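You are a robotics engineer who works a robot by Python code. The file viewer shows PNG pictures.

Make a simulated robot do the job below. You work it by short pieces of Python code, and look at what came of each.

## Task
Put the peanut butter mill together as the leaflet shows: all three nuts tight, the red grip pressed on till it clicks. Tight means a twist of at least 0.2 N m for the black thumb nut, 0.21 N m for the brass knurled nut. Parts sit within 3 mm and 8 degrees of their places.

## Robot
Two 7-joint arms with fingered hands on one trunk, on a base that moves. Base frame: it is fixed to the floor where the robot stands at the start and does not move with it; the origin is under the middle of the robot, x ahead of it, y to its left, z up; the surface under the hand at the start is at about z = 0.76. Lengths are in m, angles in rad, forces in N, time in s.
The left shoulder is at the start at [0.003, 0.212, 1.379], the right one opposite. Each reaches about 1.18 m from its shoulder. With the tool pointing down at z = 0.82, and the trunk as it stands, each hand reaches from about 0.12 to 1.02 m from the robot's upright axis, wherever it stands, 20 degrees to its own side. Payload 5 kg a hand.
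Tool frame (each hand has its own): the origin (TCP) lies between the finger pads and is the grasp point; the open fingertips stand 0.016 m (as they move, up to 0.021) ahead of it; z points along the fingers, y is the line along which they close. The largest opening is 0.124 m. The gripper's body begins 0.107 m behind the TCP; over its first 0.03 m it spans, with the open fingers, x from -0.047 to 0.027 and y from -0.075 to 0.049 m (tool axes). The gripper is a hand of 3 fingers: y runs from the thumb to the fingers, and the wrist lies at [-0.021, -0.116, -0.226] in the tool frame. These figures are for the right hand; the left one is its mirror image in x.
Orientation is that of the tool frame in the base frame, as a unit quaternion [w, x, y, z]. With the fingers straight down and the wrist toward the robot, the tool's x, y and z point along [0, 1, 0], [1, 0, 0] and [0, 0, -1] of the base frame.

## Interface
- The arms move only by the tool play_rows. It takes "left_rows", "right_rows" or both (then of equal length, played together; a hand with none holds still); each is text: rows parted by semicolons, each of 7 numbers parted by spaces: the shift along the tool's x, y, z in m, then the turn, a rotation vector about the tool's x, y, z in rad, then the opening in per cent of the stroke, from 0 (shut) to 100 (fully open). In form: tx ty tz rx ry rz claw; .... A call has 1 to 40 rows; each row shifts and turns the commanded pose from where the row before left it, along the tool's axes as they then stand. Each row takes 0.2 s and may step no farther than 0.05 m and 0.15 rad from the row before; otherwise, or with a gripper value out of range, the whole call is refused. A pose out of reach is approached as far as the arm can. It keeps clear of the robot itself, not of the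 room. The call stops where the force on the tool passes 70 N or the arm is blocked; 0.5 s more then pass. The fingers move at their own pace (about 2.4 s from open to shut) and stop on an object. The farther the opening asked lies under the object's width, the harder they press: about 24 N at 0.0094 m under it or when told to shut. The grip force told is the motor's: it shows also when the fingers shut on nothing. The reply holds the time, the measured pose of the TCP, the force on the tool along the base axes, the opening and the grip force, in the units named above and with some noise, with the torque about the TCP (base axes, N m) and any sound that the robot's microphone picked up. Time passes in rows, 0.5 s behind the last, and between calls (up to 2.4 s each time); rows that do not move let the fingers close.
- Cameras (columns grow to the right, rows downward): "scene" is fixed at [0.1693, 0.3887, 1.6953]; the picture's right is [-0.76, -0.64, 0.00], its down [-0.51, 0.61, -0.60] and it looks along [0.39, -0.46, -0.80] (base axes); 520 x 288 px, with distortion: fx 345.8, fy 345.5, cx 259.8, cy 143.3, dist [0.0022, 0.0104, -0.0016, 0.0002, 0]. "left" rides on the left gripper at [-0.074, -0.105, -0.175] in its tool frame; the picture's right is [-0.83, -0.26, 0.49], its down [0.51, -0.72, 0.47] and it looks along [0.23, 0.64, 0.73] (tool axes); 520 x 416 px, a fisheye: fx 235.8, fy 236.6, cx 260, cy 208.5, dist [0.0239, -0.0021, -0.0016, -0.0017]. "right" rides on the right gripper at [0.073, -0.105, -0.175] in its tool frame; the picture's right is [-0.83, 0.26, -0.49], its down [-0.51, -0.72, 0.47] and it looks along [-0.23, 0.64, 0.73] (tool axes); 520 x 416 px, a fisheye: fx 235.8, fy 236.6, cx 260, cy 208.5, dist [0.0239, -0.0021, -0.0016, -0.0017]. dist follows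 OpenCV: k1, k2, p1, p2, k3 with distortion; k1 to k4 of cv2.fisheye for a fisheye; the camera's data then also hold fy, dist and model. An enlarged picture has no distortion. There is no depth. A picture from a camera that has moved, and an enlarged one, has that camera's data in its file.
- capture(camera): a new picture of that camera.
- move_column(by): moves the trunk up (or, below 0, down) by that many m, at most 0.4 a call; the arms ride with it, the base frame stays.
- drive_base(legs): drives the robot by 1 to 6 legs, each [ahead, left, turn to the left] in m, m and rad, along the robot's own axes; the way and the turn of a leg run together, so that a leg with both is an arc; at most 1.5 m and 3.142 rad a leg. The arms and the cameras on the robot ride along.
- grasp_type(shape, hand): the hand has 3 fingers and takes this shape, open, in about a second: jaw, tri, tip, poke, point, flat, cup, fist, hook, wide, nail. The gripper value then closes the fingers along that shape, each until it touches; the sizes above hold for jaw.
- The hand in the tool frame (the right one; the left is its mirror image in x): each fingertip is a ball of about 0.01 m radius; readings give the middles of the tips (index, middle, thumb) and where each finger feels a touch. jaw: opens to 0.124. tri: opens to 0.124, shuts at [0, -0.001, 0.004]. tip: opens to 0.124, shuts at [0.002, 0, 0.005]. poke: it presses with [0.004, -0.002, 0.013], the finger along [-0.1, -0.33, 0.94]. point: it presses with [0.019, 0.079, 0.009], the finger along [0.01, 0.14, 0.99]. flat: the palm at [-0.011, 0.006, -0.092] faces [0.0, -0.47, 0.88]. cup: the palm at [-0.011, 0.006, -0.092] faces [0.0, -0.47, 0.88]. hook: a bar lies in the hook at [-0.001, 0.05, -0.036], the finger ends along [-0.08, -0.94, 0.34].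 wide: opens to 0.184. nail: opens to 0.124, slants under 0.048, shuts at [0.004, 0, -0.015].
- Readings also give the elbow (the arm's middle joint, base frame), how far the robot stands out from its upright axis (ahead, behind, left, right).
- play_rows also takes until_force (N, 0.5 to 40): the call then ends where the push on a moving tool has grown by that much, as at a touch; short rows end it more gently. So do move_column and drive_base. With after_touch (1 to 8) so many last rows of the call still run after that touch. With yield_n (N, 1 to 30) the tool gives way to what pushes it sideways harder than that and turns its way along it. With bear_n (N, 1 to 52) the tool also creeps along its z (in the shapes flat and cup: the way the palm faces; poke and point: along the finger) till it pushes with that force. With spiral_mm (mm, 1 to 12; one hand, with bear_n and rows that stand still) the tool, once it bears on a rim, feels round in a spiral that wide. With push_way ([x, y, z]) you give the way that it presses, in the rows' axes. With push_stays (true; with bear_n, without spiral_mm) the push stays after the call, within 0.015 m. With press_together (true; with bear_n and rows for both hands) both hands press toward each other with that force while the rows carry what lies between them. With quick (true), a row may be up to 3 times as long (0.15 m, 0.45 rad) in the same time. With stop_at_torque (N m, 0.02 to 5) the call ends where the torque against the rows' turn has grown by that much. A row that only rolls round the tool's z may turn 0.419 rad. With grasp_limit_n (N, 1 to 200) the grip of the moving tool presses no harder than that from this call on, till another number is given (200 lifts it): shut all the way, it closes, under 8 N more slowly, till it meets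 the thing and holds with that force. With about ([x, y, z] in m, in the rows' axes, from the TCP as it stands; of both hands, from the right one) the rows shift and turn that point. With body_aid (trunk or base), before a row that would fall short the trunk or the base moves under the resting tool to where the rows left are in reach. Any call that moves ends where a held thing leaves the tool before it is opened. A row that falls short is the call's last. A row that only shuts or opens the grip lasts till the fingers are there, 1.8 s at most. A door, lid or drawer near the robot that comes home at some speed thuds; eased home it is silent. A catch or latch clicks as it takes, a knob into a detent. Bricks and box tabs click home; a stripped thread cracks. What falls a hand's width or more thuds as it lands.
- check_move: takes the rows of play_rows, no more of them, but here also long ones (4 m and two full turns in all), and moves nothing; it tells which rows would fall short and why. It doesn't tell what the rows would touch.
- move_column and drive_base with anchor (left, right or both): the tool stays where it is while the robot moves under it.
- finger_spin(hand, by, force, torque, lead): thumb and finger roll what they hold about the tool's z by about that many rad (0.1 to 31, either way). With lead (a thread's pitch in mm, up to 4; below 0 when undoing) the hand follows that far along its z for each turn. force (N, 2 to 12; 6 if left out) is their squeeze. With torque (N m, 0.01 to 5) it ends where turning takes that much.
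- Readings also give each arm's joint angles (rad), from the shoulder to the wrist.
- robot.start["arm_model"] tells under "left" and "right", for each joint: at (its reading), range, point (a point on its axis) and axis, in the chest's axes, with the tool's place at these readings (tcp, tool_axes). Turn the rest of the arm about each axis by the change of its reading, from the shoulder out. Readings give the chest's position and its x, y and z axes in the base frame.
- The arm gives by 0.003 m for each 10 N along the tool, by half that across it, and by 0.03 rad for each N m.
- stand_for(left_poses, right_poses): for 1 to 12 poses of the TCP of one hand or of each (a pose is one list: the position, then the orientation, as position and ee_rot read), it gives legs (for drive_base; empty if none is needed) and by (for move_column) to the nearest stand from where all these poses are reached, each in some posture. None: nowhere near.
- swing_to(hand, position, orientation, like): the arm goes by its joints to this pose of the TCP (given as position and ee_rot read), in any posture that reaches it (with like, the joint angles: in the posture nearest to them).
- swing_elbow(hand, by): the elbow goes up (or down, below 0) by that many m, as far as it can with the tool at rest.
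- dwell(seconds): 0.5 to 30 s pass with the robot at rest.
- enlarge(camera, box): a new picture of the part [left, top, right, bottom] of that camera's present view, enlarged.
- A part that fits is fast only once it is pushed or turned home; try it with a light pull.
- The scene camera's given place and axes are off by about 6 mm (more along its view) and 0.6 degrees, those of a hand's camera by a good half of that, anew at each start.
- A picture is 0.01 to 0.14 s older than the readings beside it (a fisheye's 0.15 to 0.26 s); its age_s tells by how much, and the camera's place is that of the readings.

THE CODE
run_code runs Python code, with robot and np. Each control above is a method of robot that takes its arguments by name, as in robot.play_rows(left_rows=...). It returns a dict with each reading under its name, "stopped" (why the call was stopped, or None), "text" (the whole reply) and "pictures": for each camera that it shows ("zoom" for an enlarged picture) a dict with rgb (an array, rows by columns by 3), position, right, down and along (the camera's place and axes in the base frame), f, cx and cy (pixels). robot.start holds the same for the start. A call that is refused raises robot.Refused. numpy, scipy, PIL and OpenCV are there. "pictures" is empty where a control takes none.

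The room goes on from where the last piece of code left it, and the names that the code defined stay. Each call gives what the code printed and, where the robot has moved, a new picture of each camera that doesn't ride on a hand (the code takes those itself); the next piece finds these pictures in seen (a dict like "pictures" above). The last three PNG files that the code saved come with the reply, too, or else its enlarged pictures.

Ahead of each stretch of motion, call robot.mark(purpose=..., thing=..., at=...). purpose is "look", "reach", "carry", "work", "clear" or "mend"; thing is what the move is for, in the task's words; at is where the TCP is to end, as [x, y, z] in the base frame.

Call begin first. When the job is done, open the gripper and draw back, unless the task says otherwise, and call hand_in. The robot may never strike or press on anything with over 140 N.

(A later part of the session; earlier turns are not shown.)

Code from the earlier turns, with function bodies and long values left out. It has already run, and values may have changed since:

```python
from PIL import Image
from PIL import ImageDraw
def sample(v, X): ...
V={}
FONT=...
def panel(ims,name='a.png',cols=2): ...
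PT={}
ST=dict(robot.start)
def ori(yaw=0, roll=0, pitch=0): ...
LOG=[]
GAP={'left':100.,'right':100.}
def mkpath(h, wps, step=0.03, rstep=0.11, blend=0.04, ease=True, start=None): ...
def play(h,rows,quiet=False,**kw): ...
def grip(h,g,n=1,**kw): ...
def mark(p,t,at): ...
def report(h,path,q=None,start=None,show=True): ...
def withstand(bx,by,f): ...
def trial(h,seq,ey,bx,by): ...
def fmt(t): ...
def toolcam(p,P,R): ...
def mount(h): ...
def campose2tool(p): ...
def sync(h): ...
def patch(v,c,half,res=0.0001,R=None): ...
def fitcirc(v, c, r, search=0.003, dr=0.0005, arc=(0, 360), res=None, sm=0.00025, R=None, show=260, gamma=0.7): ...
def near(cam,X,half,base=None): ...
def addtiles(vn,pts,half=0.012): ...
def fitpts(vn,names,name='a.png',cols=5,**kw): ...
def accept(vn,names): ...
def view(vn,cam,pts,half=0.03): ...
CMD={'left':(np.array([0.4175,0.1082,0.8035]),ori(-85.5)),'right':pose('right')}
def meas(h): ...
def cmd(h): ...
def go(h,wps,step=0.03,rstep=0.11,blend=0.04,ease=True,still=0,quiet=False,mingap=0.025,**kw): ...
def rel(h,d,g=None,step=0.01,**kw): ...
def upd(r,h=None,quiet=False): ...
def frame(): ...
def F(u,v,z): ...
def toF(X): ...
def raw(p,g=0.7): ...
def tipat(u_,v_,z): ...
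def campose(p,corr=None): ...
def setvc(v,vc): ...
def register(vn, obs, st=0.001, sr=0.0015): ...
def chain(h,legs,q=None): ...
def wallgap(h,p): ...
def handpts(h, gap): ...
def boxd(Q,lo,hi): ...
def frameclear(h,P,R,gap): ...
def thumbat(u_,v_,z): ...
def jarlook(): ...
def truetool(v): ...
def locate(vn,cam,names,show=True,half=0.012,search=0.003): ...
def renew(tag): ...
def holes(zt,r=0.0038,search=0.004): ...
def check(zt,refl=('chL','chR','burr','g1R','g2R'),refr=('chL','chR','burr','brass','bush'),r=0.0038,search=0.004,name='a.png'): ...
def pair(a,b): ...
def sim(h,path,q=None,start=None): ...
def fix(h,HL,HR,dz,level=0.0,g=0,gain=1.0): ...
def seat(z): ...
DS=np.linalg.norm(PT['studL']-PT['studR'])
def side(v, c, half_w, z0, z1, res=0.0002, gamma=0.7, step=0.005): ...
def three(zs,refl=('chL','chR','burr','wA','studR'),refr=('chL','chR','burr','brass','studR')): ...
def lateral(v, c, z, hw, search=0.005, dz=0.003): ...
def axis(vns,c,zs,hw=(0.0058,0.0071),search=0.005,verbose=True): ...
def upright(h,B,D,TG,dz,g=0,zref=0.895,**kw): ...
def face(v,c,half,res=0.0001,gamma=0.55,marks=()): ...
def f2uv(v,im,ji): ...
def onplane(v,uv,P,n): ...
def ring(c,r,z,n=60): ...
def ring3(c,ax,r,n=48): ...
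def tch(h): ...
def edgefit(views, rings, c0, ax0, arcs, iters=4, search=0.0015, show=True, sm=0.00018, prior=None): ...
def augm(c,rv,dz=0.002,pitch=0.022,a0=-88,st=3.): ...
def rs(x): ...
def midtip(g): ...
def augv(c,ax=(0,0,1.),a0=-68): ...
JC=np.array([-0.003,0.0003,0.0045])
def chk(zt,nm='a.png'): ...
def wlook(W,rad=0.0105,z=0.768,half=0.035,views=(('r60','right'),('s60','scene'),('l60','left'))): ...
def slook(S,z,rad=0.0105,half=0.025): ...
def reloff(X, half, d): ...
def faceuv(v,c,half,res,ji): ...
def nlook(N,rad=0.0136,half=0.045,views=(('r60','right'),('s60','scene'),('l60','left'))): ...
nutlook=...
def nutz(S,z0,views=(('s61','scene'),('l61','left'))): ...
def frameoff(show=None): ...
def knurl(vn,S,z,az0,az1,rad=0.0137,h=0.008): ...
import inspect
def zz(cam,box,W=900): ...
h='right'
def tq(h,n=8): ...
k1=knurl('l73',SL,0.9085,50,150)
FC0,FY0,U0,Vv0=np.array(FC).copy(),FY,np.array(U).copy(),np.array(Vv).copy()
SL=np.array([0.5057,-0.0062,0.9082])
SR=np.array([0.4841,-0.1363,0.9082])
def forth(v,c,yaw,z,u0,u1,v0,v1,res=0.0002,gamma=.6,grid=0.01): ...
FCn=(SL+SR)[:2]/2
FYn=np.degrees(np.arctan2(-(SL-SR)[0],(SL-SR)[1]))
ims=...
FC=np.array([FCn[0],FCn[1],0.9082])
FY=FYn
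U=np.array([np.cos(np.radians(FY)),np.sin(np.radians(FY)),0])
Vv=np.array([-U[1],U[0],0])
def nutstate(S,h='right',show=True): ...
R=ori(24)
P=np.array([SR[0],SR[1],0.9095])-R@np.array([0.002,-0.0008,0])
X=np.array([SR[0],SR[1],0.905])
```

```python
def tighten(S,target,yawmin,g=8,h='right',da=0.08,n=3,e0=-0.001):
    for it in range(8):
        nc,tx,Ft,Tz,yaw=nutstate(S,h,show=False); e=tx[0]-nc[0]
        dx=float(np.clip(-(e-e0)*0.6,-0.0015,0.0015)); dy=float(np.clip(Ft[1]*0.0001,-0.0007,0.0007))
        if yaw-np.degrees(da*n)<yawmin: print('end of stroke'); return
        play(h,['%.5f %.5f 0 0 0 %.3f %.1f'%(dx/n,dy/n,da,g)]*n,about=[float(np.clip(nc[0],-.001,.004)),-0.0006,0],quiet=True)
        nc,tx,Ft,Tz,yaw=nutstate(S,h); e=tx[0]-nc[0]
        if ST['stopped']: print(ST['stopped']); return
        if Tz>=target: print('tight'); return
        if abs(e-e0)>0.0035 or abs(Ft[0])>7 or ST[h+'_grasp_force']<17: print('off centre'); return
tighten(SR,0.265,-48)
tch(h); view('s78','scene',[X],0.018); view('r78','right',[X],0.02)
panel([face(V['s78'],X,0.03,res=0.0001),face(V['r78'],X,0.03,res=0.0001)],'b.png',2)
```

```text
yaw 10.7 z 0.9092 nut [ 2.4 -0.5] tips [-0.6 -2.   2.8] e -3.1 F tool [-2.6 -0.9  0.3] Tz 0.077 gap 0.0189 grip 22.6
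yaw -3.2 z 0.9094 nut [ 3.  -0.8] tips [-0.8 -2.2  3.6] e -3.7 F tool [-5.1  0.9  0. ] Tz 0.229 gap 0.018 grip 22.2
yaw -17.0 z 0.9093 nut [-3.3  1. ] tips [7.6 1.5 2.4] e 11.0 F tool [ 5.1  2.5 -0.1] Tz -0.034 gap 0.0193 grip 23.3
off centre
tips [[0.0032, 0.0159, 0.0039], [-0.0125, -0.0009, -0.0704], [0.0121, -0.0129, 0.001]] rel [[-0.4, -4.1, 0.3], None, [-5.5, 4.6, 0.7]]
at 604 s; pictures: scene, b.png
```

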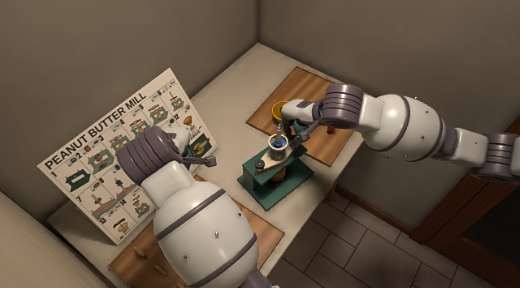

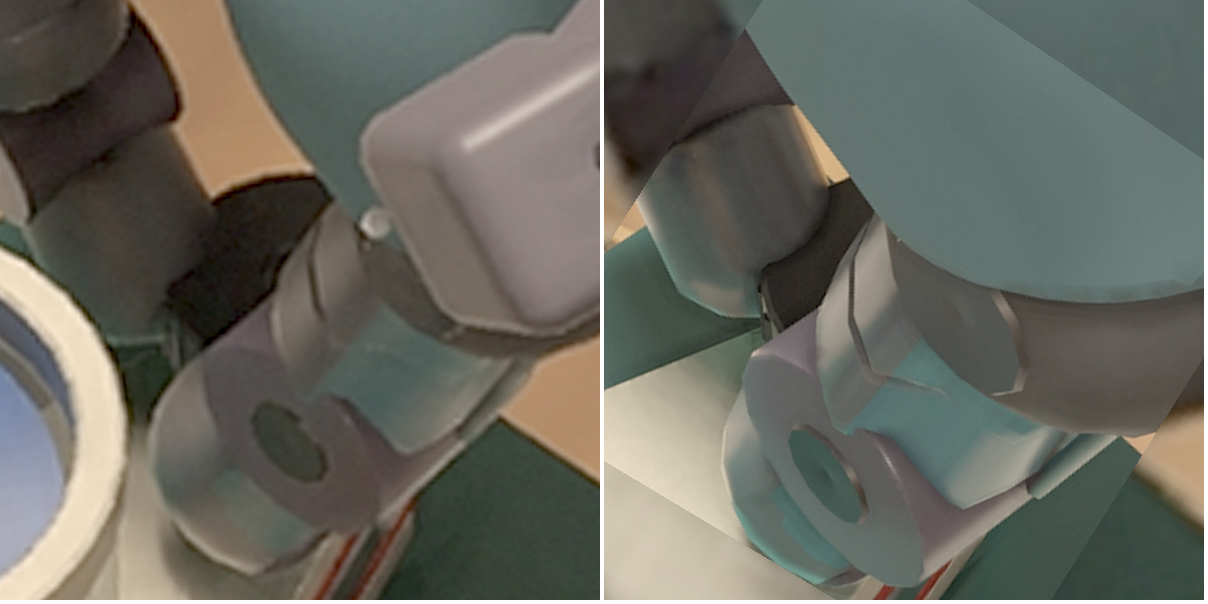

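```python
grip(h,25,1,quiet=True); nutstate(SR)
Pm,Rm=meas(h); CMD[h]=(Pm,ori(np.degrees(np.arctan2(Rm[1,1],Rm[0,1]))))
R=ori(12); P=np.array([SR[0],SR[1],0.9092])-R@np.array([0.0035,-0.0008,0])
go(h,[(P,R,24)],step=0.007,rstep=0.12,still=2,mingap=0.015)
nutstate(SR)
nutlook(SR,0.909,views=(('r61','right'),('s61','scene')))
```

```text
yaw -17.1 z 0.9087 nut [-3.3  0.9] tips [ 0.5 -0.6  4.6] e 3.8 F tool [0.4 0.7 0.2] Tz 0.037 gap 0.0305 grip 0.1
t=608.0 right [ 0.485  -0.1408  0.9099] rot [-0.2 -0.1 11.9] F [-0.1, -0.3, 0.2] T [0.0, 0.03, 0.02] gap 0.0297 grip 0.1 elb [ 0.027 -0.424  1.006] wall 0.100
   stopped: None {'right_mean force': [-0.02, -0.04, 0.29]}
   meas-cmd mm [-0.6 -1.2  0.7] deg [-0.23 -0.11 -0.07]
yaw 11.9 z 0.9099 nut [4.6 0. ] tips [ 1.1 -0.8  4.4] e -3.5 F tool [-0.3 -0.2 -0.2] Tz 0.019 gap 0.0297 grip 0.1
at 608 s; pictures: scene, a.png
```

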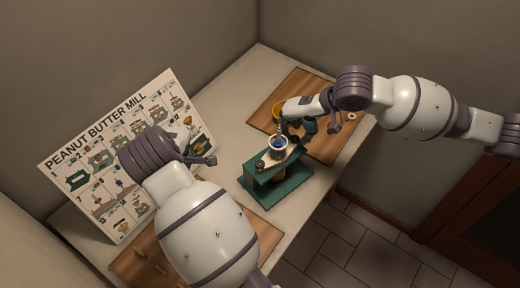

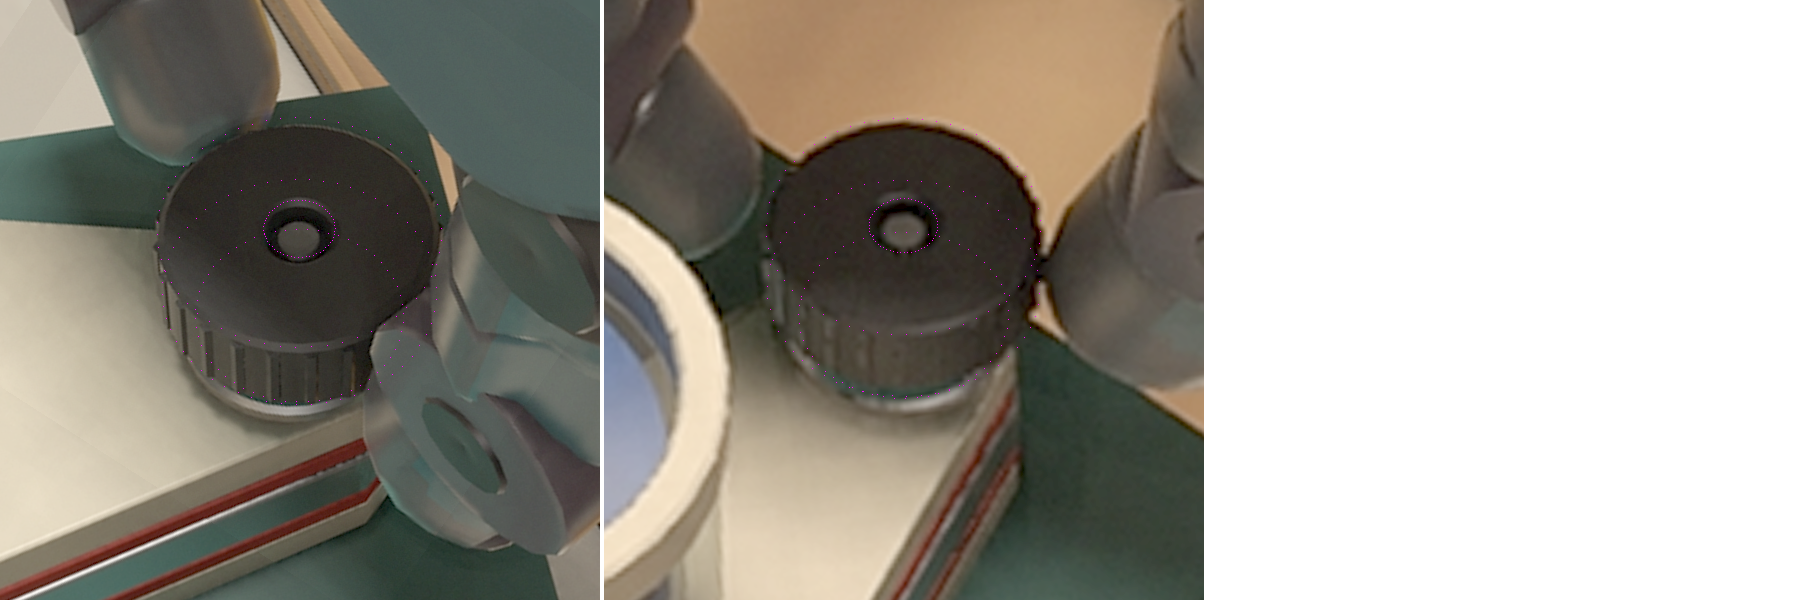

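```python
play(h,['0 0 0 0 0 0 6.5']*3,quiet=True); nutstate(SR); ks=[]
view('k','scene',[X],0.016); ks.append(knurl('k',SR,0.9085,70,160))
for it in range(5):
    nc,tx,Ft,Tz,yaw=nutstate(SR,show=False); e=tx[0]-nc[0]
    dx=float(np.clip(-(e+0.0045)*0.4,-0.001,0.0003))
    play(h,['%.5f 0 0 0 0 0.05 6.5'%(dx/3)]*3,about=[0.004,-0.0006,0],quiet=True)
    nc,tx,Ft,Tz,yaw=nutstate(SR); e=tx[0]-nc[0]
    view('k','scene',[X],0.016); ks.append(knurl('k',SR,0.9085,70,160))
    if Tz>=0.265 or ST['stopped'] or abs(e+0.004)>0.004 or abs(Ft[0])>8: break
panel(ks,'a.png',1)
```

```text
yaw 11.9 z 0.9070 nut [6.8 0.1] tips [ 1.  -1.7  3.9] e -5.9 F tool [ 1.1 -0.6 -0. ] Tz -0.024 gap 0.0206 grip 24.4
yaw 3.6 z 0.9073 nut [ 3.9 -1.6] tips [-0.8 -1.7  3.6] e -4.8 F tool [2.4 1.2 0.1] Tz 0.128 gap 0.0202 grip 23.9
yaw -5.1 z 0.9092 nut [ 7.9 -1.3] tips [-0.8 -1.9  3.8] e -8.7 F tool [-2.9  1.   0.1] Tz 0.064 gap 0.0199 grip 24.5
at 612 s; pictures: scene, a.png
```

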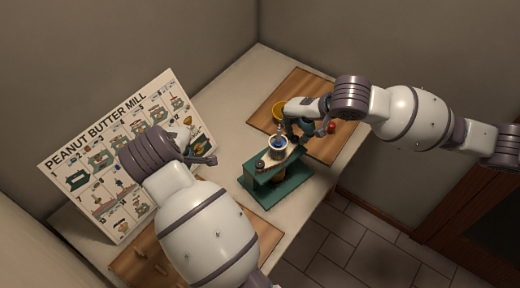

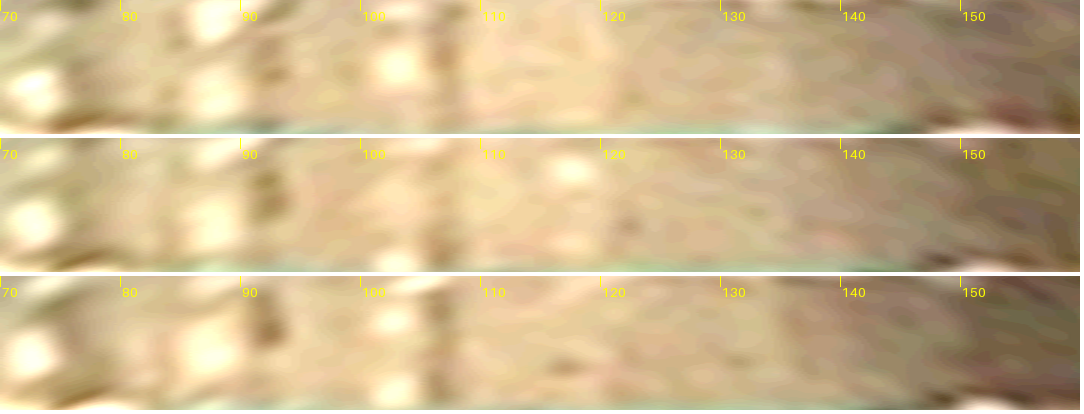

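```python
tch(h); print(ST['right_position'],ST['right_joint angles'])
view('s78','scene',[X],0.018); view('r78','right',[X],0.02)
Pm,Rm=meas(h); TW=Pm+np.array(ST['right_fingertips'])@Rm.T
mk=[ring(SR,.0136,.909),ring(SR,.0021,.9082),TW[0],TW[2]]
panel([face(V['s78'],X,0.03,res=0.0001,marks=mk),face(V['r78'],X,0.03,res=0.0001,marks=mk)],'b.png',2)
for e in LOG[-12:]: print({k[6:]:e.get(k) for k in ['right_position','right_contact_force','right_ft_torque','right_fingertips','right_touch']})
```

```text
tips [[0.0021, 0.0169, 0.0048], [-0.0118, -0.0029, -0.0706], [-0.0036, -0.0207, 0.0028]] rel [[1.2, -5.5, -0.1], None, [4.4, 7.1, 0.5]]
[0.4847, -0.1443, 0.9092] [0.574, 0.41, -0.559, 1.833, 0.187, -1.471, 0.691]
{'position': [0.5016, -0.1195, 0.9219], 'contact_force': [0.5, -0.4, -0.3], 'ft_torque': [-0.01, -0.01, -0.04], 'fingertips': [[0.0071, -0.0137, -0.004], [-0.0129, -0.0025, -0.0712], [-0.0065, 0.0101, -0.0052]], 'touch': None}
{'position': [0.4846, -0.1375, 0.9308], 'contact_force': [0.3, -0.2, 0.0], 'ft_torque': [0.01, -0.01, -0.03], 'fingertips': [[0.0008, 0.0238, 0.0052], [-0.0116, -0.0041, -0.0568], [0.0002, -0.0255, 0.0027]], 'touch': None}
{'position': [0.4852, -0.1391, 0.909], 'contact_force': [0.1, -0.1, -0.8], 'ft_torque': [-0.02, -0.04, -0.03], 'fingertips': [[0.0008, 0.0238, 0.0052], [-0.0116, -0.0041, -0.0568], [0.0002, -0.0255, 0.0027]], 'touch': None}
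{'position': [0.4853, -0.1388, 0.9092], 'contact_force': [-0.4, -2.0, 0.3], 'ft_torque': [0.01, -0.01, -0.06], 'fingertips': [[0.0029, 0.0156, 0.0033], [-0.0122, -0.004, -0.0681], [-0.0014, -0.0196, 0.0028]], 'touch': [[0.002, 0.0107, 0.0037], None, [-0.0003, -0.0137, 0.0034]]}
{'position': [0.485, -0.1386, 0.9092], 'contact_force': [-0.4, -2.7, -0.3], 'ft_torque': [0.01, -0.01, 0.08], 'fingertips': [[0.0029, 0.0156, 0.0033], [-0.0125, -0.0009, -0.0704], [-0.0042, -0.0197, 0.0023]], 'touch': [[0.0027, 0.0113, 0.004], None, [-0.0014, -0.015, 0.0025]]}
{'position': [0.4847, -0.1393, 0.9094], 'contact_force': [0.6, -5.1, 0.0], 'ft_torque': [0.01, -0.07, 0.23], 'fingertips': [[0.0039, 0.0153, 0.0048], [-0.0125, -0.0009, -0.0704], [-0.0054, -0.0196, 0.0023]], 'touch': [[0.004, 0.0113, 0.0034], None, [-0.0031, -0.0148, 0.0025]]}
{'position': [0.4841, -0.1328, 0.9093], 'contact_force': [3.9, 4.1, 0.1], 'ft_torque': [-0.05, -0.03, -0.02], 'fingertips': [[0.0032, 0.0159, 0.0039], [-0.0125, -0.0009, -0.0704], [0.0121, -0.0129, 0.001]], 'touch': [[0.0028, 0.0118, 0.0042], None, [0.0066, -0.0083, 0.0017]]}
{'position': [0.4842, -0.1329, 0.9087], 'contact_force': [0.8, 0.2, -0.2], 'ft_torque': [-0.03, -0.01, 0.04], 'fingertips': [[0.0013, 0.0249, 0.0051], [-0.0134, -0.0038, -0.0566], [-0.0003, -0.0261, 0.004]], 'touch': None}
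{'position': [0.485, -0.1408, 0.9099], 'contact_force': [-0.1, -0.3, 0.2], 'ft_torque': [0.0, 0.03, 0.02], 'fingertips': [[0.0025, 0.0246, 0.0049], [-0.0134, -0.0038, -0.0566], [-0.0003, -0.0261, 0.004]], 'touch': None}
{'position': [0.4854, -0.143, 0.907], 'contact_force': [-0.8, 1.0, 0.0], 'ft_torque': [0.03, 0.0, -0.02], 'fingertips': [[0.0019, 0.0174, 0.0043], [-0.0126, -0.0051, -0.0676], [0.0, -0.0208, 0.0035]], 'touch': [[0.003, 0.0118, 0.0046], None, [0.0019, -0.0131, 0.0029]]}
{'position': [0.4859, -0.1401, 0.9073], 'contact_force': [1.0, 2.5, -0.1], 'ft_torque': [0.03, -0.02, 0.12], 'fingertips': [[0.0019, 0.0174, 0.0043], [-0.0118, -0.0029, -0.0706], [-0.0036, -0.0207, 0.0028]], 'touch': [[0.002, 0.0125, 0.0049], None, [-0.0006, -0.0139, 0.003]]}
{'position': [0.4847, -0.1443, 0.9092], 'contact_force': [0.7, -3.0, -0.1], 'ft_torque': [-0.06, -0.05, 0.06], 'fingertips': [[0.0021, 0.0169, 0.0048], [-0.0118, -0.0029, -0.0706], [-0.0036, -0.0207, 0.0028]], 'touch': [[0.0033, 0.0114, 0.0047], None, [0.0008, -0.0136, 0.0033]]}
at 612 s; pictures: b.png
```

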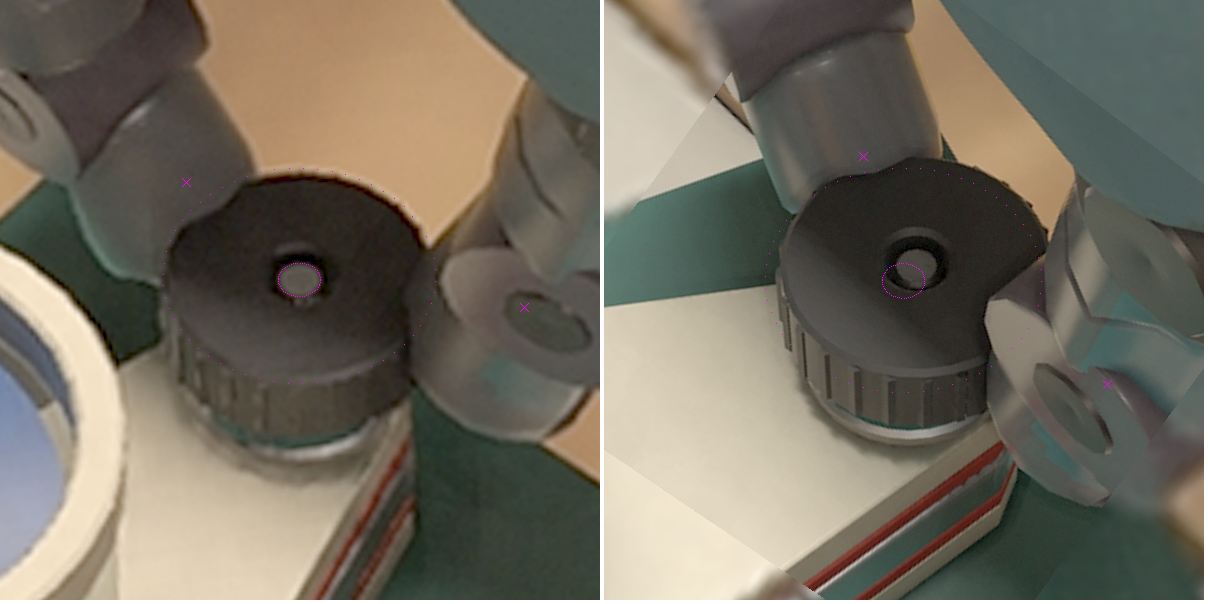

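```python
grip(h,23,1,quiet=True); nc,_,_,_,_=nutstate(SR)
dx=nc[0]-0.0034
play(h,['%.5f 0 0 0 0 0 23'%(dx/2)]*2,quiet=True); nutstate(SR)
view('s78','scene',[X],0.018); view('r78','right',[X],0.02)
Pm,Rm=meas(h); TW=Pm+np.array(ST['right_fingertips'])@Rm.T
mk=[ring(SR,.0136,.909),ring(SR,.0021,.9082),TW[0],TW[2]]
panel([face(V['s78'],X,0.03,res=0.0001,marks=mk),face(V['r78'],X,0.03,res=0.0001,marks=mk)],'b.png',2)
```

```text
yaw -5.1 z 0.9084 nut [ 6.  -1.3] tips [-0.2 -1.5  4. ] e -6.2 F tool [-0.3  0.6 -0.5] Tz -0.017 gap 0.0286 grip 0.1
yaw -5.1 z 0.9080 nut [ 2.1 -1.1] tips [ 0.5 -0.3  4.2] e -1.6 F tool [ 0.4 -0.4 -0. ] Tz -0.001 gap 0.0302 grip 0.1
at 614 s; pictures: scene, b.png
```

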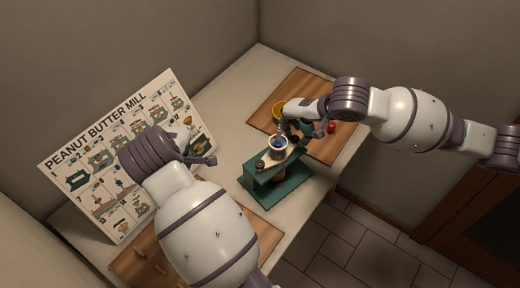

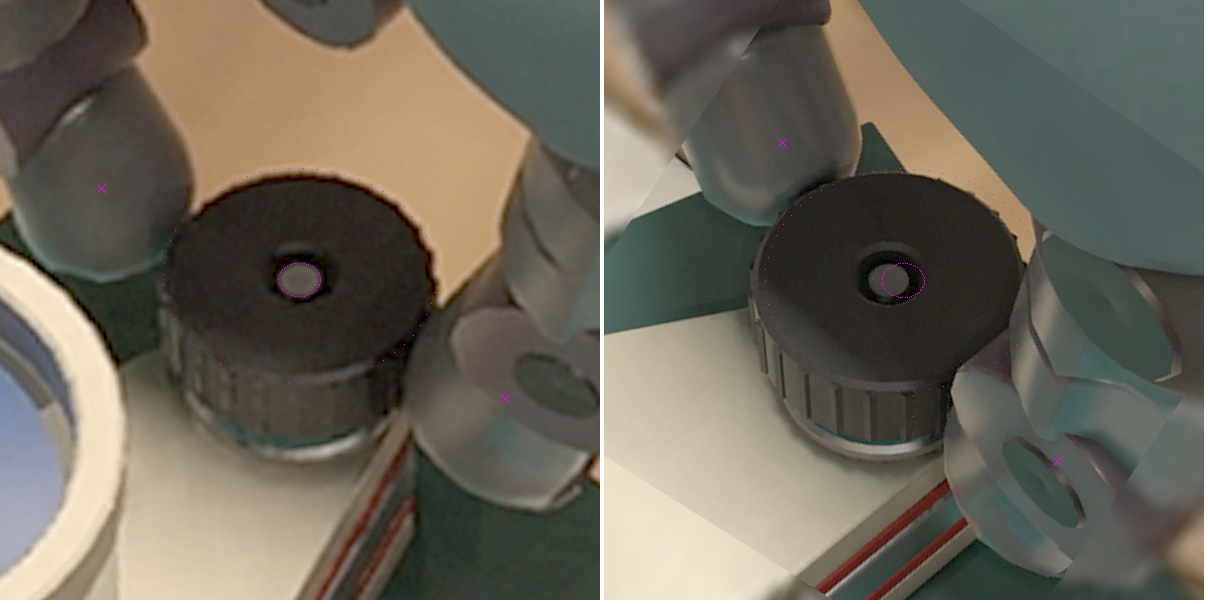

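```python
def nutvis(S,zs=0.9082,rad=0.0021):
    view('rv','right',[[S[0],S[1],zs]],0.016); cc,r_,im=fitcirc(V['rv'],[S[0],S[1],zs],rad,search=0.004,dr=0.0002,show=200)
    Pm,Rm=meas('right'); n=Rm.T@(cc-Pm); print('    vision nut',(n[:2]*1000).round(1)); return n,im
play(h,['0 0 0 0 0 0 5.5']*3,quiet=True); nutstate(SR); ks=[]; ims=[]
n,im=nutvis(SR); ims.append(im)
view('k','scene',[X],0.016); ks.append(knurl('k',SR,0.9085,70,160)); Tp=0
for it in range(5):
    play(h,['0 0 0 0 0 0.05 5.5']*3,about=[0.003,-0.0006,0],quiet=True)
    nc,tx,Ft,Tz,yaw=nutstate(SR); n,im=nutvis(SR); ims.append(im); e=tx[0]-nc[0]
    view('k','scene',[X],0.016); ks.append(knurl('k',SR,0.9085,70,160))
    if Tz>=0.265 or ST['stopped'] or abs(e+0.003)>0.005 or abs(Ft[0])>9 or Tz<Tp-0.06: break
    Tp=Tz
panel(ks,'a.png',1); panel(ims,'b.png',6)
```

```text
yaw -4.9 z 0.9078 nut [ 2.2 -0.6] tips [ 0.7 -1.4  4. ] e -1.5 F tool [ 0.3 -2.1  0.3] Tz -0.014 gap 0.0227 grip 23.8
    vision nut [ 3.2 -0.1]
yaw -13.6 z 0.9082 nut [ 3.3 -0.9] tips [-0.7 -0.8  4.2] e -4.0 F tool [-1.  -0.3 -0.8] Tz 0.068 gap 0.0221 grip 23.9
    vision nut [3.1 0.9]
yaw -22.0 z 0.9082 nut [2.3 0.3] tips [-1.  -0.8  3.9] e -3.3 F tool [-1.5  2.3 -0.7] Tz 0.196 gap 0.0222 grip 23.5
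    vision nut [3.8 1.4]
yaw -30.4 z 0.9083 nut [2.7 0. ] tips [-1.  -0.8  3.9] e -3.7 F tool [-0.6  2.9  0. ] Tz 0.268 gap 0.0221 grip 24.2
    vision nut [2.5 2.1]
at 619 s; pictures: scene, a.png, b.png
```

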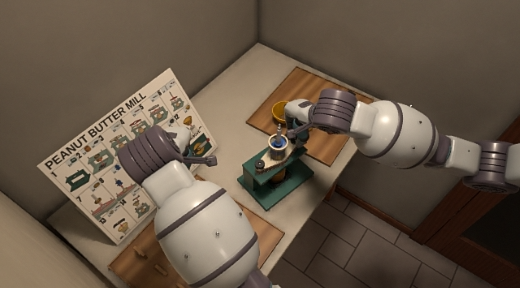

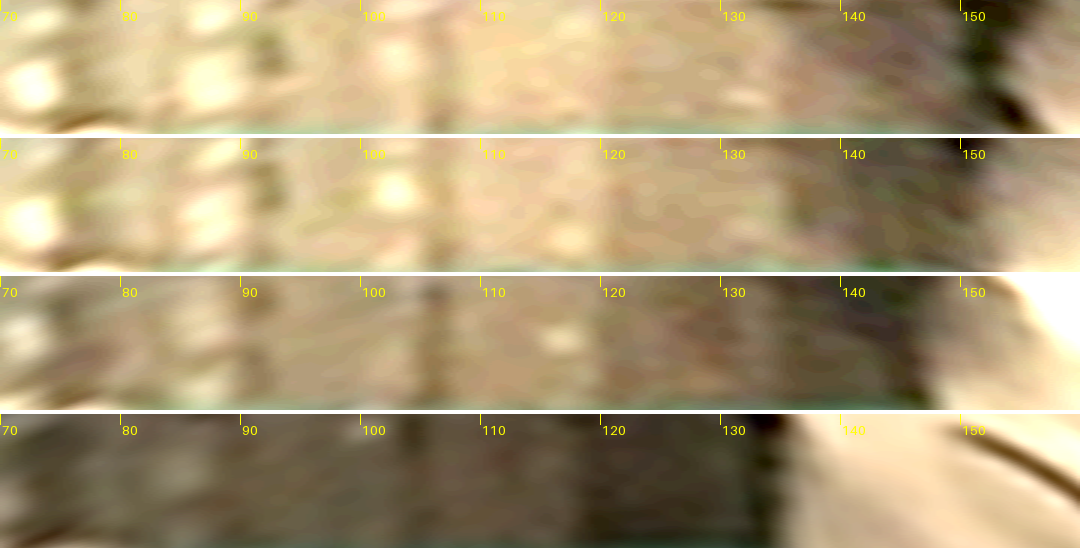

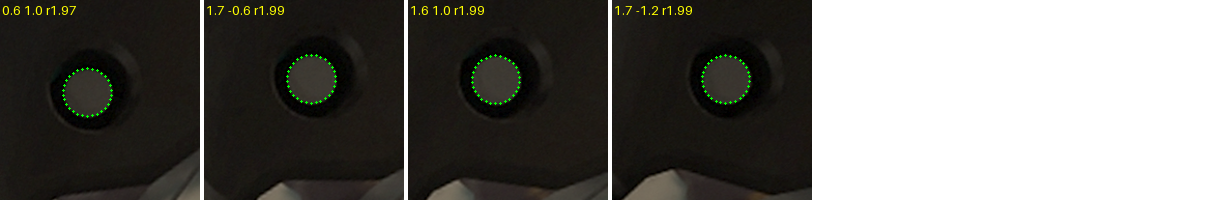

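```python
play(h,['0 0 0 0 0 0.03 5.5']*2,about=[0.003,-0.0006,0],quiet=True)
nutstate(SR); view('k','scene',[X],0.016); ks.append(knurl('k',SR,0.9085,70,160))
mark('clear','second black thumb nut',[SR[0],SR[1],0.96])
grip(h,27,1,quiet=True); nutstate(SR)
view('k','scene',[X],0.016); ks.append(knurl('k',SR,0.9085,70,160))
panel(ks,'a.png',1)
view('l79','left',[SL],0.018); view('s79','scene',[SL,SR],0.018)
HP=np.array(PT['hopTop']); addtiles('l79',[HP-[0,0,.02]],0.06); addtiles('s79',[HP-[0,0,.02]],0.06)
panel([face(V['l79'],SL-[0,0,.012],0.03,res=0.0001),face(V['s79'],SL-[0,0,.012],0.03,res=0.0001),face(V['s79'],SR-[0,0,.012],0.03,res=0.0001)],'b.png',3)
panel([side(V['l79'],HP,0.06,0.745,0.85,res=0.00016),side(V['s79'],HP,0.06,0.72,0.875,res=0.0002)],'c.png',2)
```

```text
yaw -33.8 z 0.9081 nut [2.6 0.2] tips [ 0.1 -1.1  4. ] e -2.4 F tool [-0.1  0.8 -0.7] Tz 0.272 gap 0.0217 grip 24.1
yaw -34.2 z 0.9081 nut [2.4 0.2] tips [ 0.  -0.1  4.2] e -2.4 F tool [ 0.4 -0.   0.6] Tz 0.010 gap 0.0351 grip 0.1
at 621 s; pictures: scene, a.png, b.png, c.png
```

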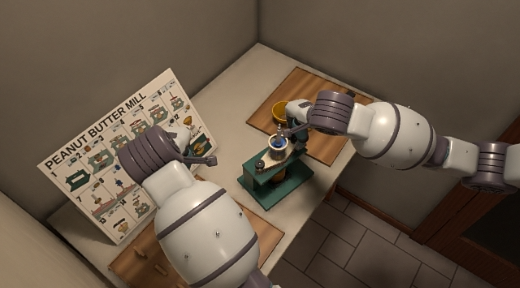

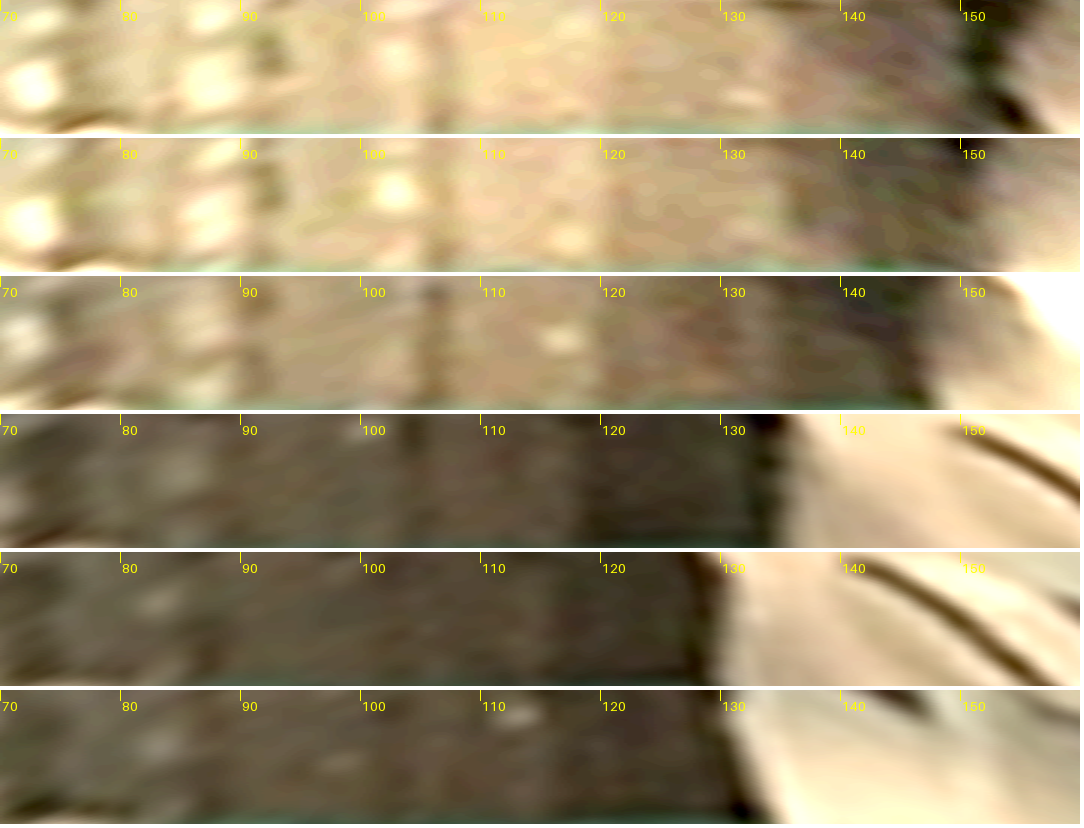

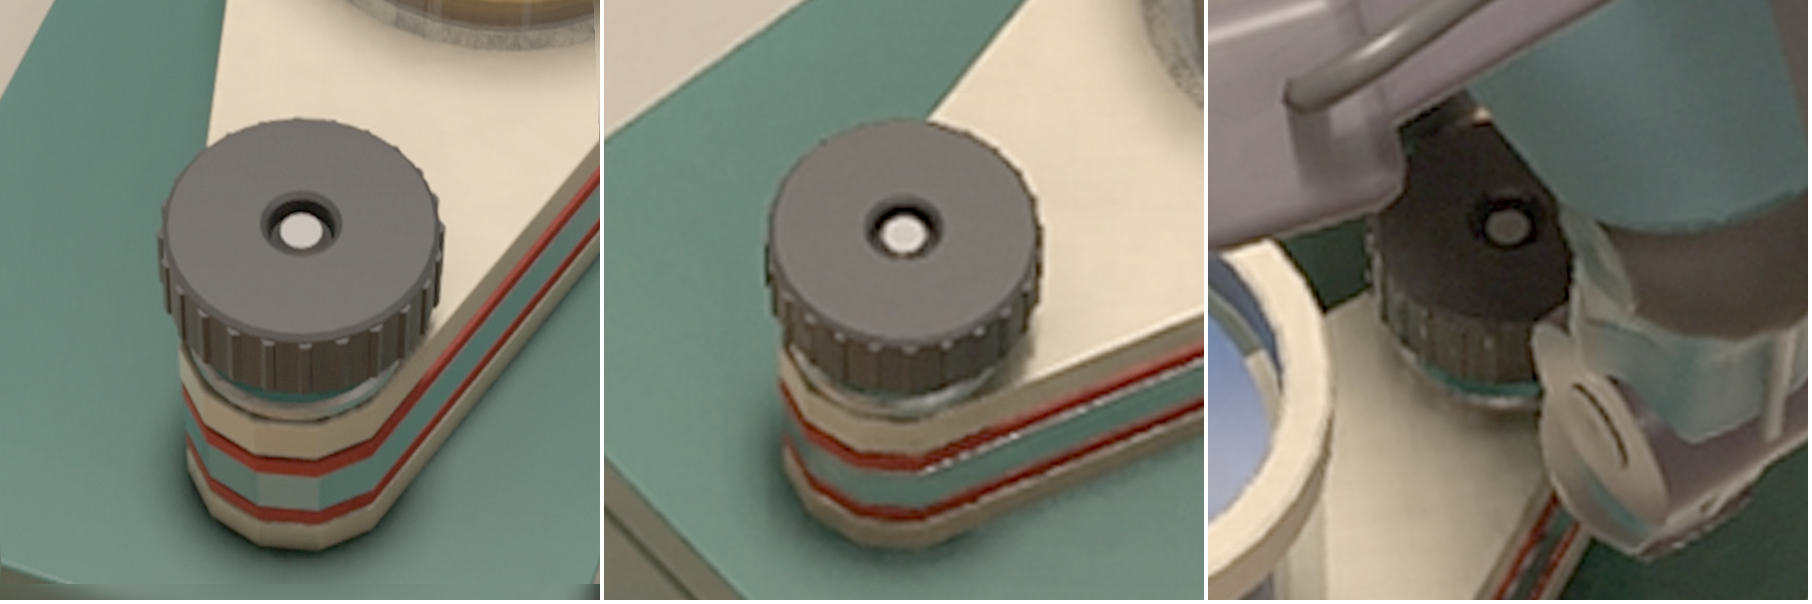

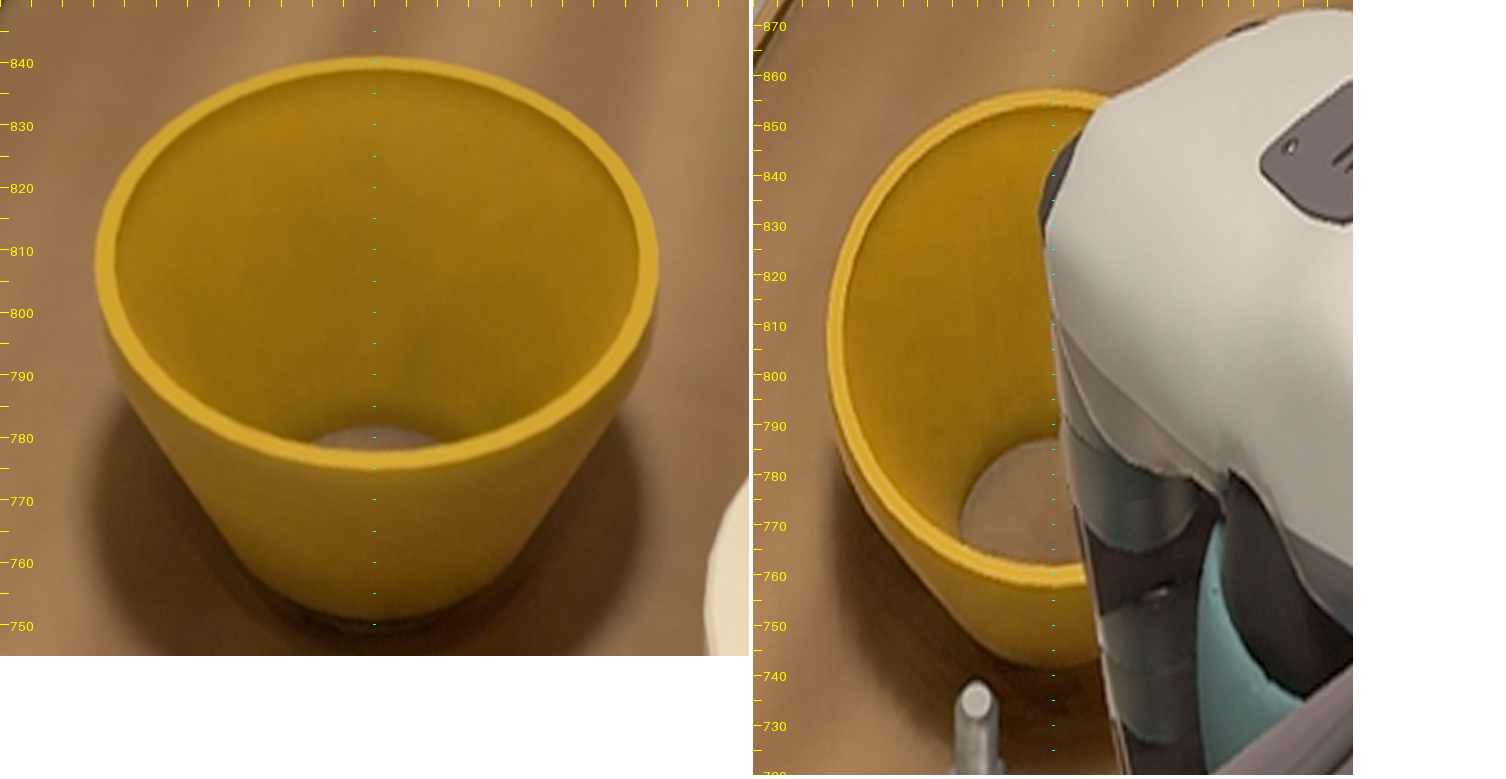

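```python
panel([knurl('l79',SL,0.9085,37,137),k1 if False else knurl('l73',np.array([0.4963,0.0079]),0.9085,50,150)],'b.png',1)
cc,r_,o=fitcirc(V['l79'],HP,0.045,search=0.002,dr=0.001,show=300); print(cc,r_)
cc2,r2,o2=fitcirc(V['s70'] if False else V['s79'],HP,0.045,search=0.002,dr=0.001,arc=(20,200),show=300); print(cc2,r2)
mk=[ring(cc,.045,cc[2],120),ring(cc,.045,.804,120),ring(cc,.0245,.772,120),ring(cc,.022,.766,120)]
panel([face(V['l79'],HP-[0,0,.02],0.055,res=0.00012,marks=mk),face(V['l79'],HP-[0,0,.02],0.055,res=0.00012,gamma=.4)],'a.png',2)
seen_=set()
for e in LOG:
    for hh in('left','right'):
        if e.get(hh+'_shape')=='jaw' and e.get(hh+'_grasp_force',9)<1:
            k=(hh,round(e[hh+'_finger_gap']*200))
            if k not in seen_: seen_.add(k); print(hh,e[hh+'_finger_gap'],e[hh+'_fingertips'])
```

```text
[ 0.6205 -0.2771  0.8103] 0.0451
[ 0.621  -0.275   0.8103] 0.0441125
left 0.1236 [[-0.0089, 0.071, 0.0037], [0.0164, 0.0709, 0.0045], [0.0006, -0.0724, 0.0015]]
right 0.1235 [[0.0091, 0.0714, 0.0041], [-0.0158, 0.0721, 0.0055], [0.0008, -0.0718, 0.002]]
left 0.1141 [[-0.0094, 0.0688, 0.0045], [0.0166, 0.0694, 0.0051], [-0.0002, -0.0713, 0.0017]]
left 0.0787 [[-0.008, 0.0489, 0.0043], [0.0151, 0.0484, 0.0052], [0.0, -0.0503, 0.0044]]
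left 0.075 [[-0.0091, 0.0465, 0.0051], [0.0151, 0.0473, 0.0058], [0.0004, -0.0486, 0.0038]]
left 0.0716 [[-0.0092, 0.0464, 0.0049], [0.0166, 0.0462, 0.0053], [-0.0003, -0.0475, 0.0038]]
left 0.0376 [[-0.0095, 0.0267, 0.0054], [0.0148, 0.0285, 0.0049], [0.0001, -0.029, 0.0031]]
left 0.0207 [[-0.0071, 0.0186, 0.005], [0.0146, 0.019, 0.0045], [0.0, -0.0205, 0.0037]]
left 0.017 [[-0.0094, 0.0177, 0.0056], [0.0144, 0.0181, 0.0054], [0.0006, -0.0191, 0.0035]]
left 0.0591 [[-0.0085, 0.0395, 0.0048], [0.0161, 0.0396, 0.0051], [0.0004, -0.0406, 0.0039]]
left 0.0488 [[-0.009, 0.0334, 0.0049], [0.0168, 0.0334, 0.0053], [-0.0011, -0.0351, 0.0036]]
left 0.107 [[-0.0093, 0.0621, 0.0047], [0.0163, 0.062, 0.0047], [-0.0001, -0.0638, 0.0043]]
right 0.1163 [[0.0091, 0.0712, 0.0041], [-0.0157, 0.063, 0.0042], [0.0005, -0.0722, 0.0015]]
right 0.0459 [[0.0087, 0.0331, 0.0049], [-0.016, 0.0328, 0.0051], [-0.0006, -0.0342, 0.0046]]
right 0.0481 [[0.009, 0.0339, 0.005], [-0.0157, 0.0336, 0.0052], [-0.0003, -0.0353, 0.0029]]
right 0.0397 [[0.009, 0.0291, 0.0049], [-0.0152, 0.0287, 0.0048], [-0.0007, -0.0305, 0.004]]
right 0.0529 [[0.0076, 0.0349, 0.0045], [-0.0145, 0.0356, 0.005], [-0.0006, -0.037, 0.0043]]
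right 0.0203 [[0.0083, 0.0178, 0.0045], [-0.0158, 0.0193, 0.0042], [-0.0003, -0.0219, 0.0028]]
right 0.1125 [[0.0084, 0.0687, 0.0048], [-0.0161, 0.0626, 0.0051], [0.0, -0.0715, 0.0011]]
right 0.0714 [[0.0079, 0.0551, 0.0054], [-0.0164, 0.0414, 0.0058], [0.0002, -0.0416, 0.0036]]
right 0.0623 [[0.0082, 0.0401, 0.0049], [-0.0153, 0.0401, 0.0049], [0.0002, -0.0416, 0.0036]]
right 0.0632 [[0.0083, 0.0426, 0.0053], [-0.0149, 0.0425, 0.0047], [0.0002, -0.0427, 0.0027]]
right 0.0782 [[0.0092, 0.0508, 0.0052], [-0.016, 0.0485, 0.0054], [0.0006, -0.0516, 0.0035]]
at 621 s; pictures: b.png, a.png
```

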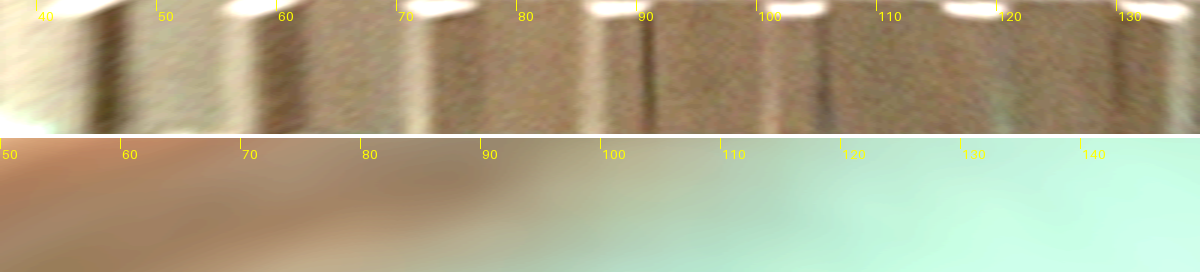

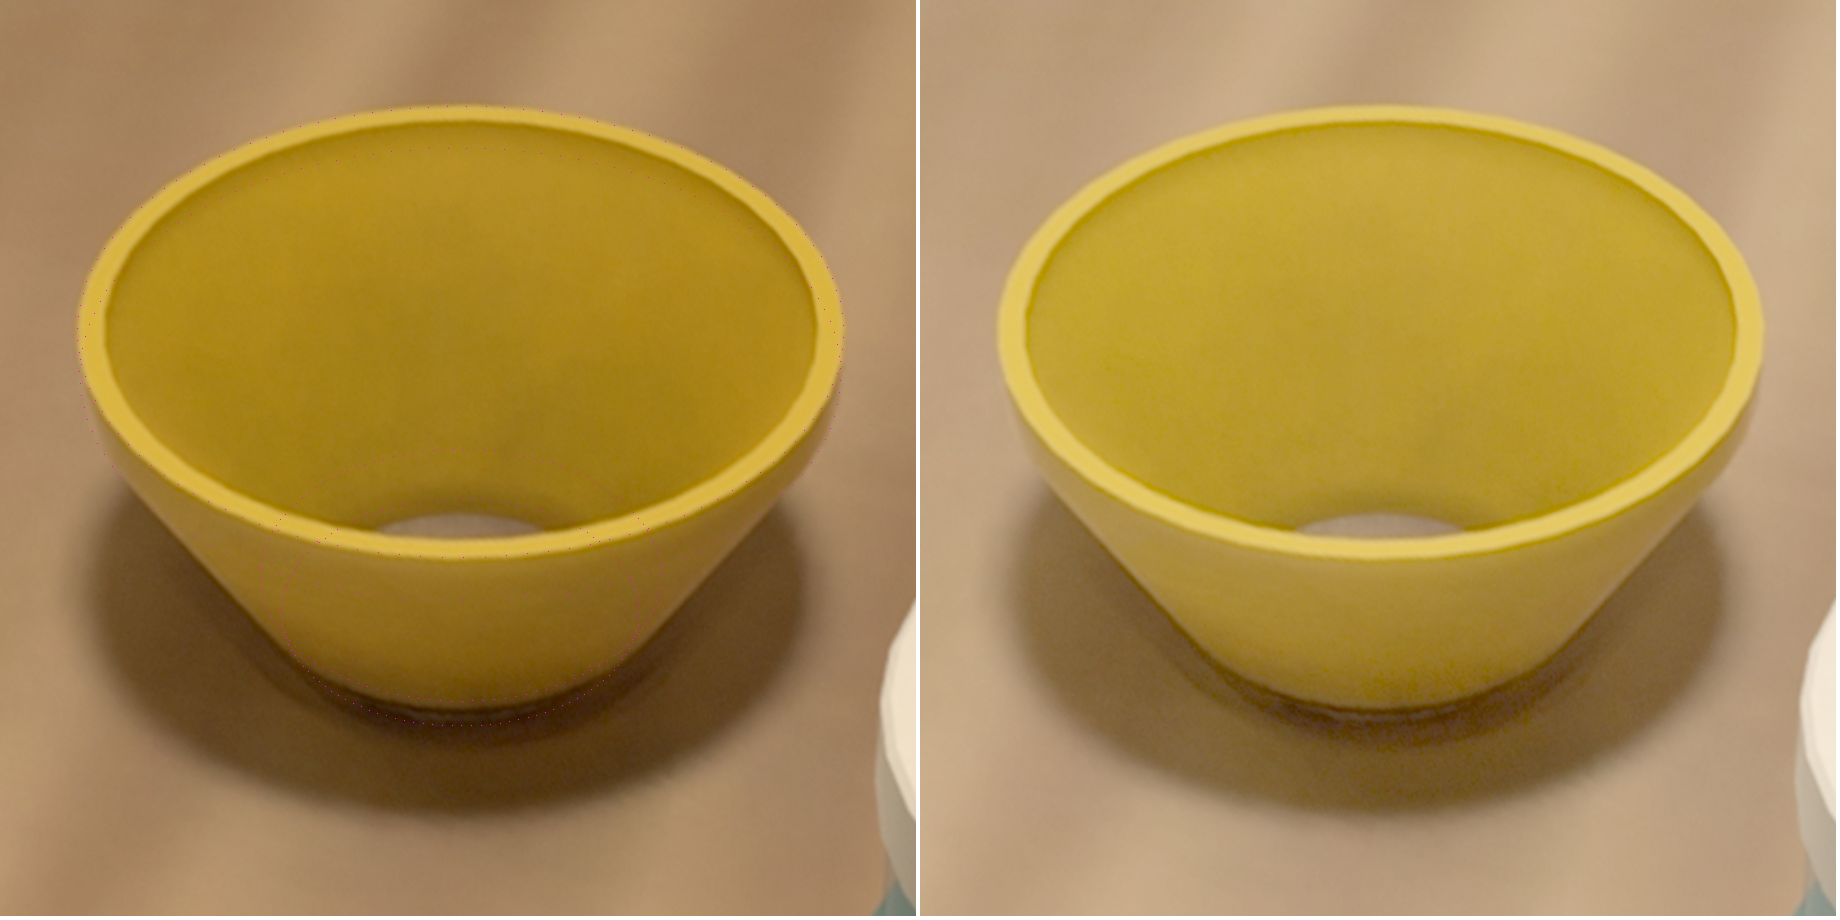

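```python
Pm,Rm=meas(h); CMD[h]=(Pm,ori(-34.1))
HP=np.array([0.6207,-0.2760,0.8098]); Rh=ori(-20); JC=np.array(JC); Ph=np.array([HP[0],HP[1],0.811])-Rh@np.array([-0.003,0.0,0])
wps=[([0.485,-0.145,0.945],ori(-34),30),([0.55,-0.225,0.94],ori(-26),60),(Ph+[0,0,0.045],Rh,90)]
p=mkpath(h,wps,step=[0.015,0.03,0.025],start=cmd(h)); report(h,p,start=cmd(h))
mark('reach','yellow hopper',Ph)
go(h,wps,step=[0.015,0.03,0.025],blend=0.02,quiet=True)
upd(robot.grasp_type(shape='jaw',hand='right'),h); GAP[h]=100
print((meas(h)[0]-cmd(h)[0]).round(4))
def hlook(c,half=0.075,views=(('r80','right'),('s80','scene'),('l80','left'))):
    Pm,Rm=meas('right'); TW=Pm+np.array(ST['right_fingertips'])@Rm.T; ims=[]
    for vn,cam in views:
        view(vn,cam,[c-[0,0,.015]],half); addtiles(vn,[c+[0.045,0,0],c-[0.045,0,0],c-[0,0,.04]],0.03)
        ims.append(face(V[vn],c-[0,0,.012],half,res=half/300,marks=[ring(c,.045,c[2],100),ring(c,.022,c[2]-.044),TW[0],TW[1],TW[2]]))
    print('in tool',(Rm.T@(c-Pm)*1000).round(1)); panel(ims,'a.png',3)
hlook(HP)
for vn in('r80','s80','l80'): print(vn,fitcirc(V[vn],HP,0.0435,search=0.003,dr=0.002,arc=(20,130) if vn!='l80' else (0,360))[:2])
```

```text
sim: rows 12 elbow gap 0.146 wrist gap 0.281 joint margin 0.22 end elbow [ 0.085 -0.384  1.025] q [ 0.72  0.37 -0.46  1.35  0.14 -1.27  0.72]
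t=625.1 right [ 0.6194 -0.2725  0.8572] rot [ -0.1   0.2 -20. ] F [0.2, 0.9, -0.1] T [-0.01, -0.01, 0.01] gap 0.1192 grip 0.0 elb [ 0.085 -0.383  1.021] wall 0.150
[-0.0023  0.0007  0.0012]
in tool [-2.7  2.6 47.4]
r80 (array([ 0.6218, -0.2761,  0.8098]), np.float64(0.04198214285714286))
s80 (array([ 0.6209, -0.2763,  0.8098]), np.float64(0.04178124999999999))
l80 (array([ 0.6207, -0.2775,  0.8098]), np.float64(0.0450625))
at 625 s; pictures: scene, a.png
```

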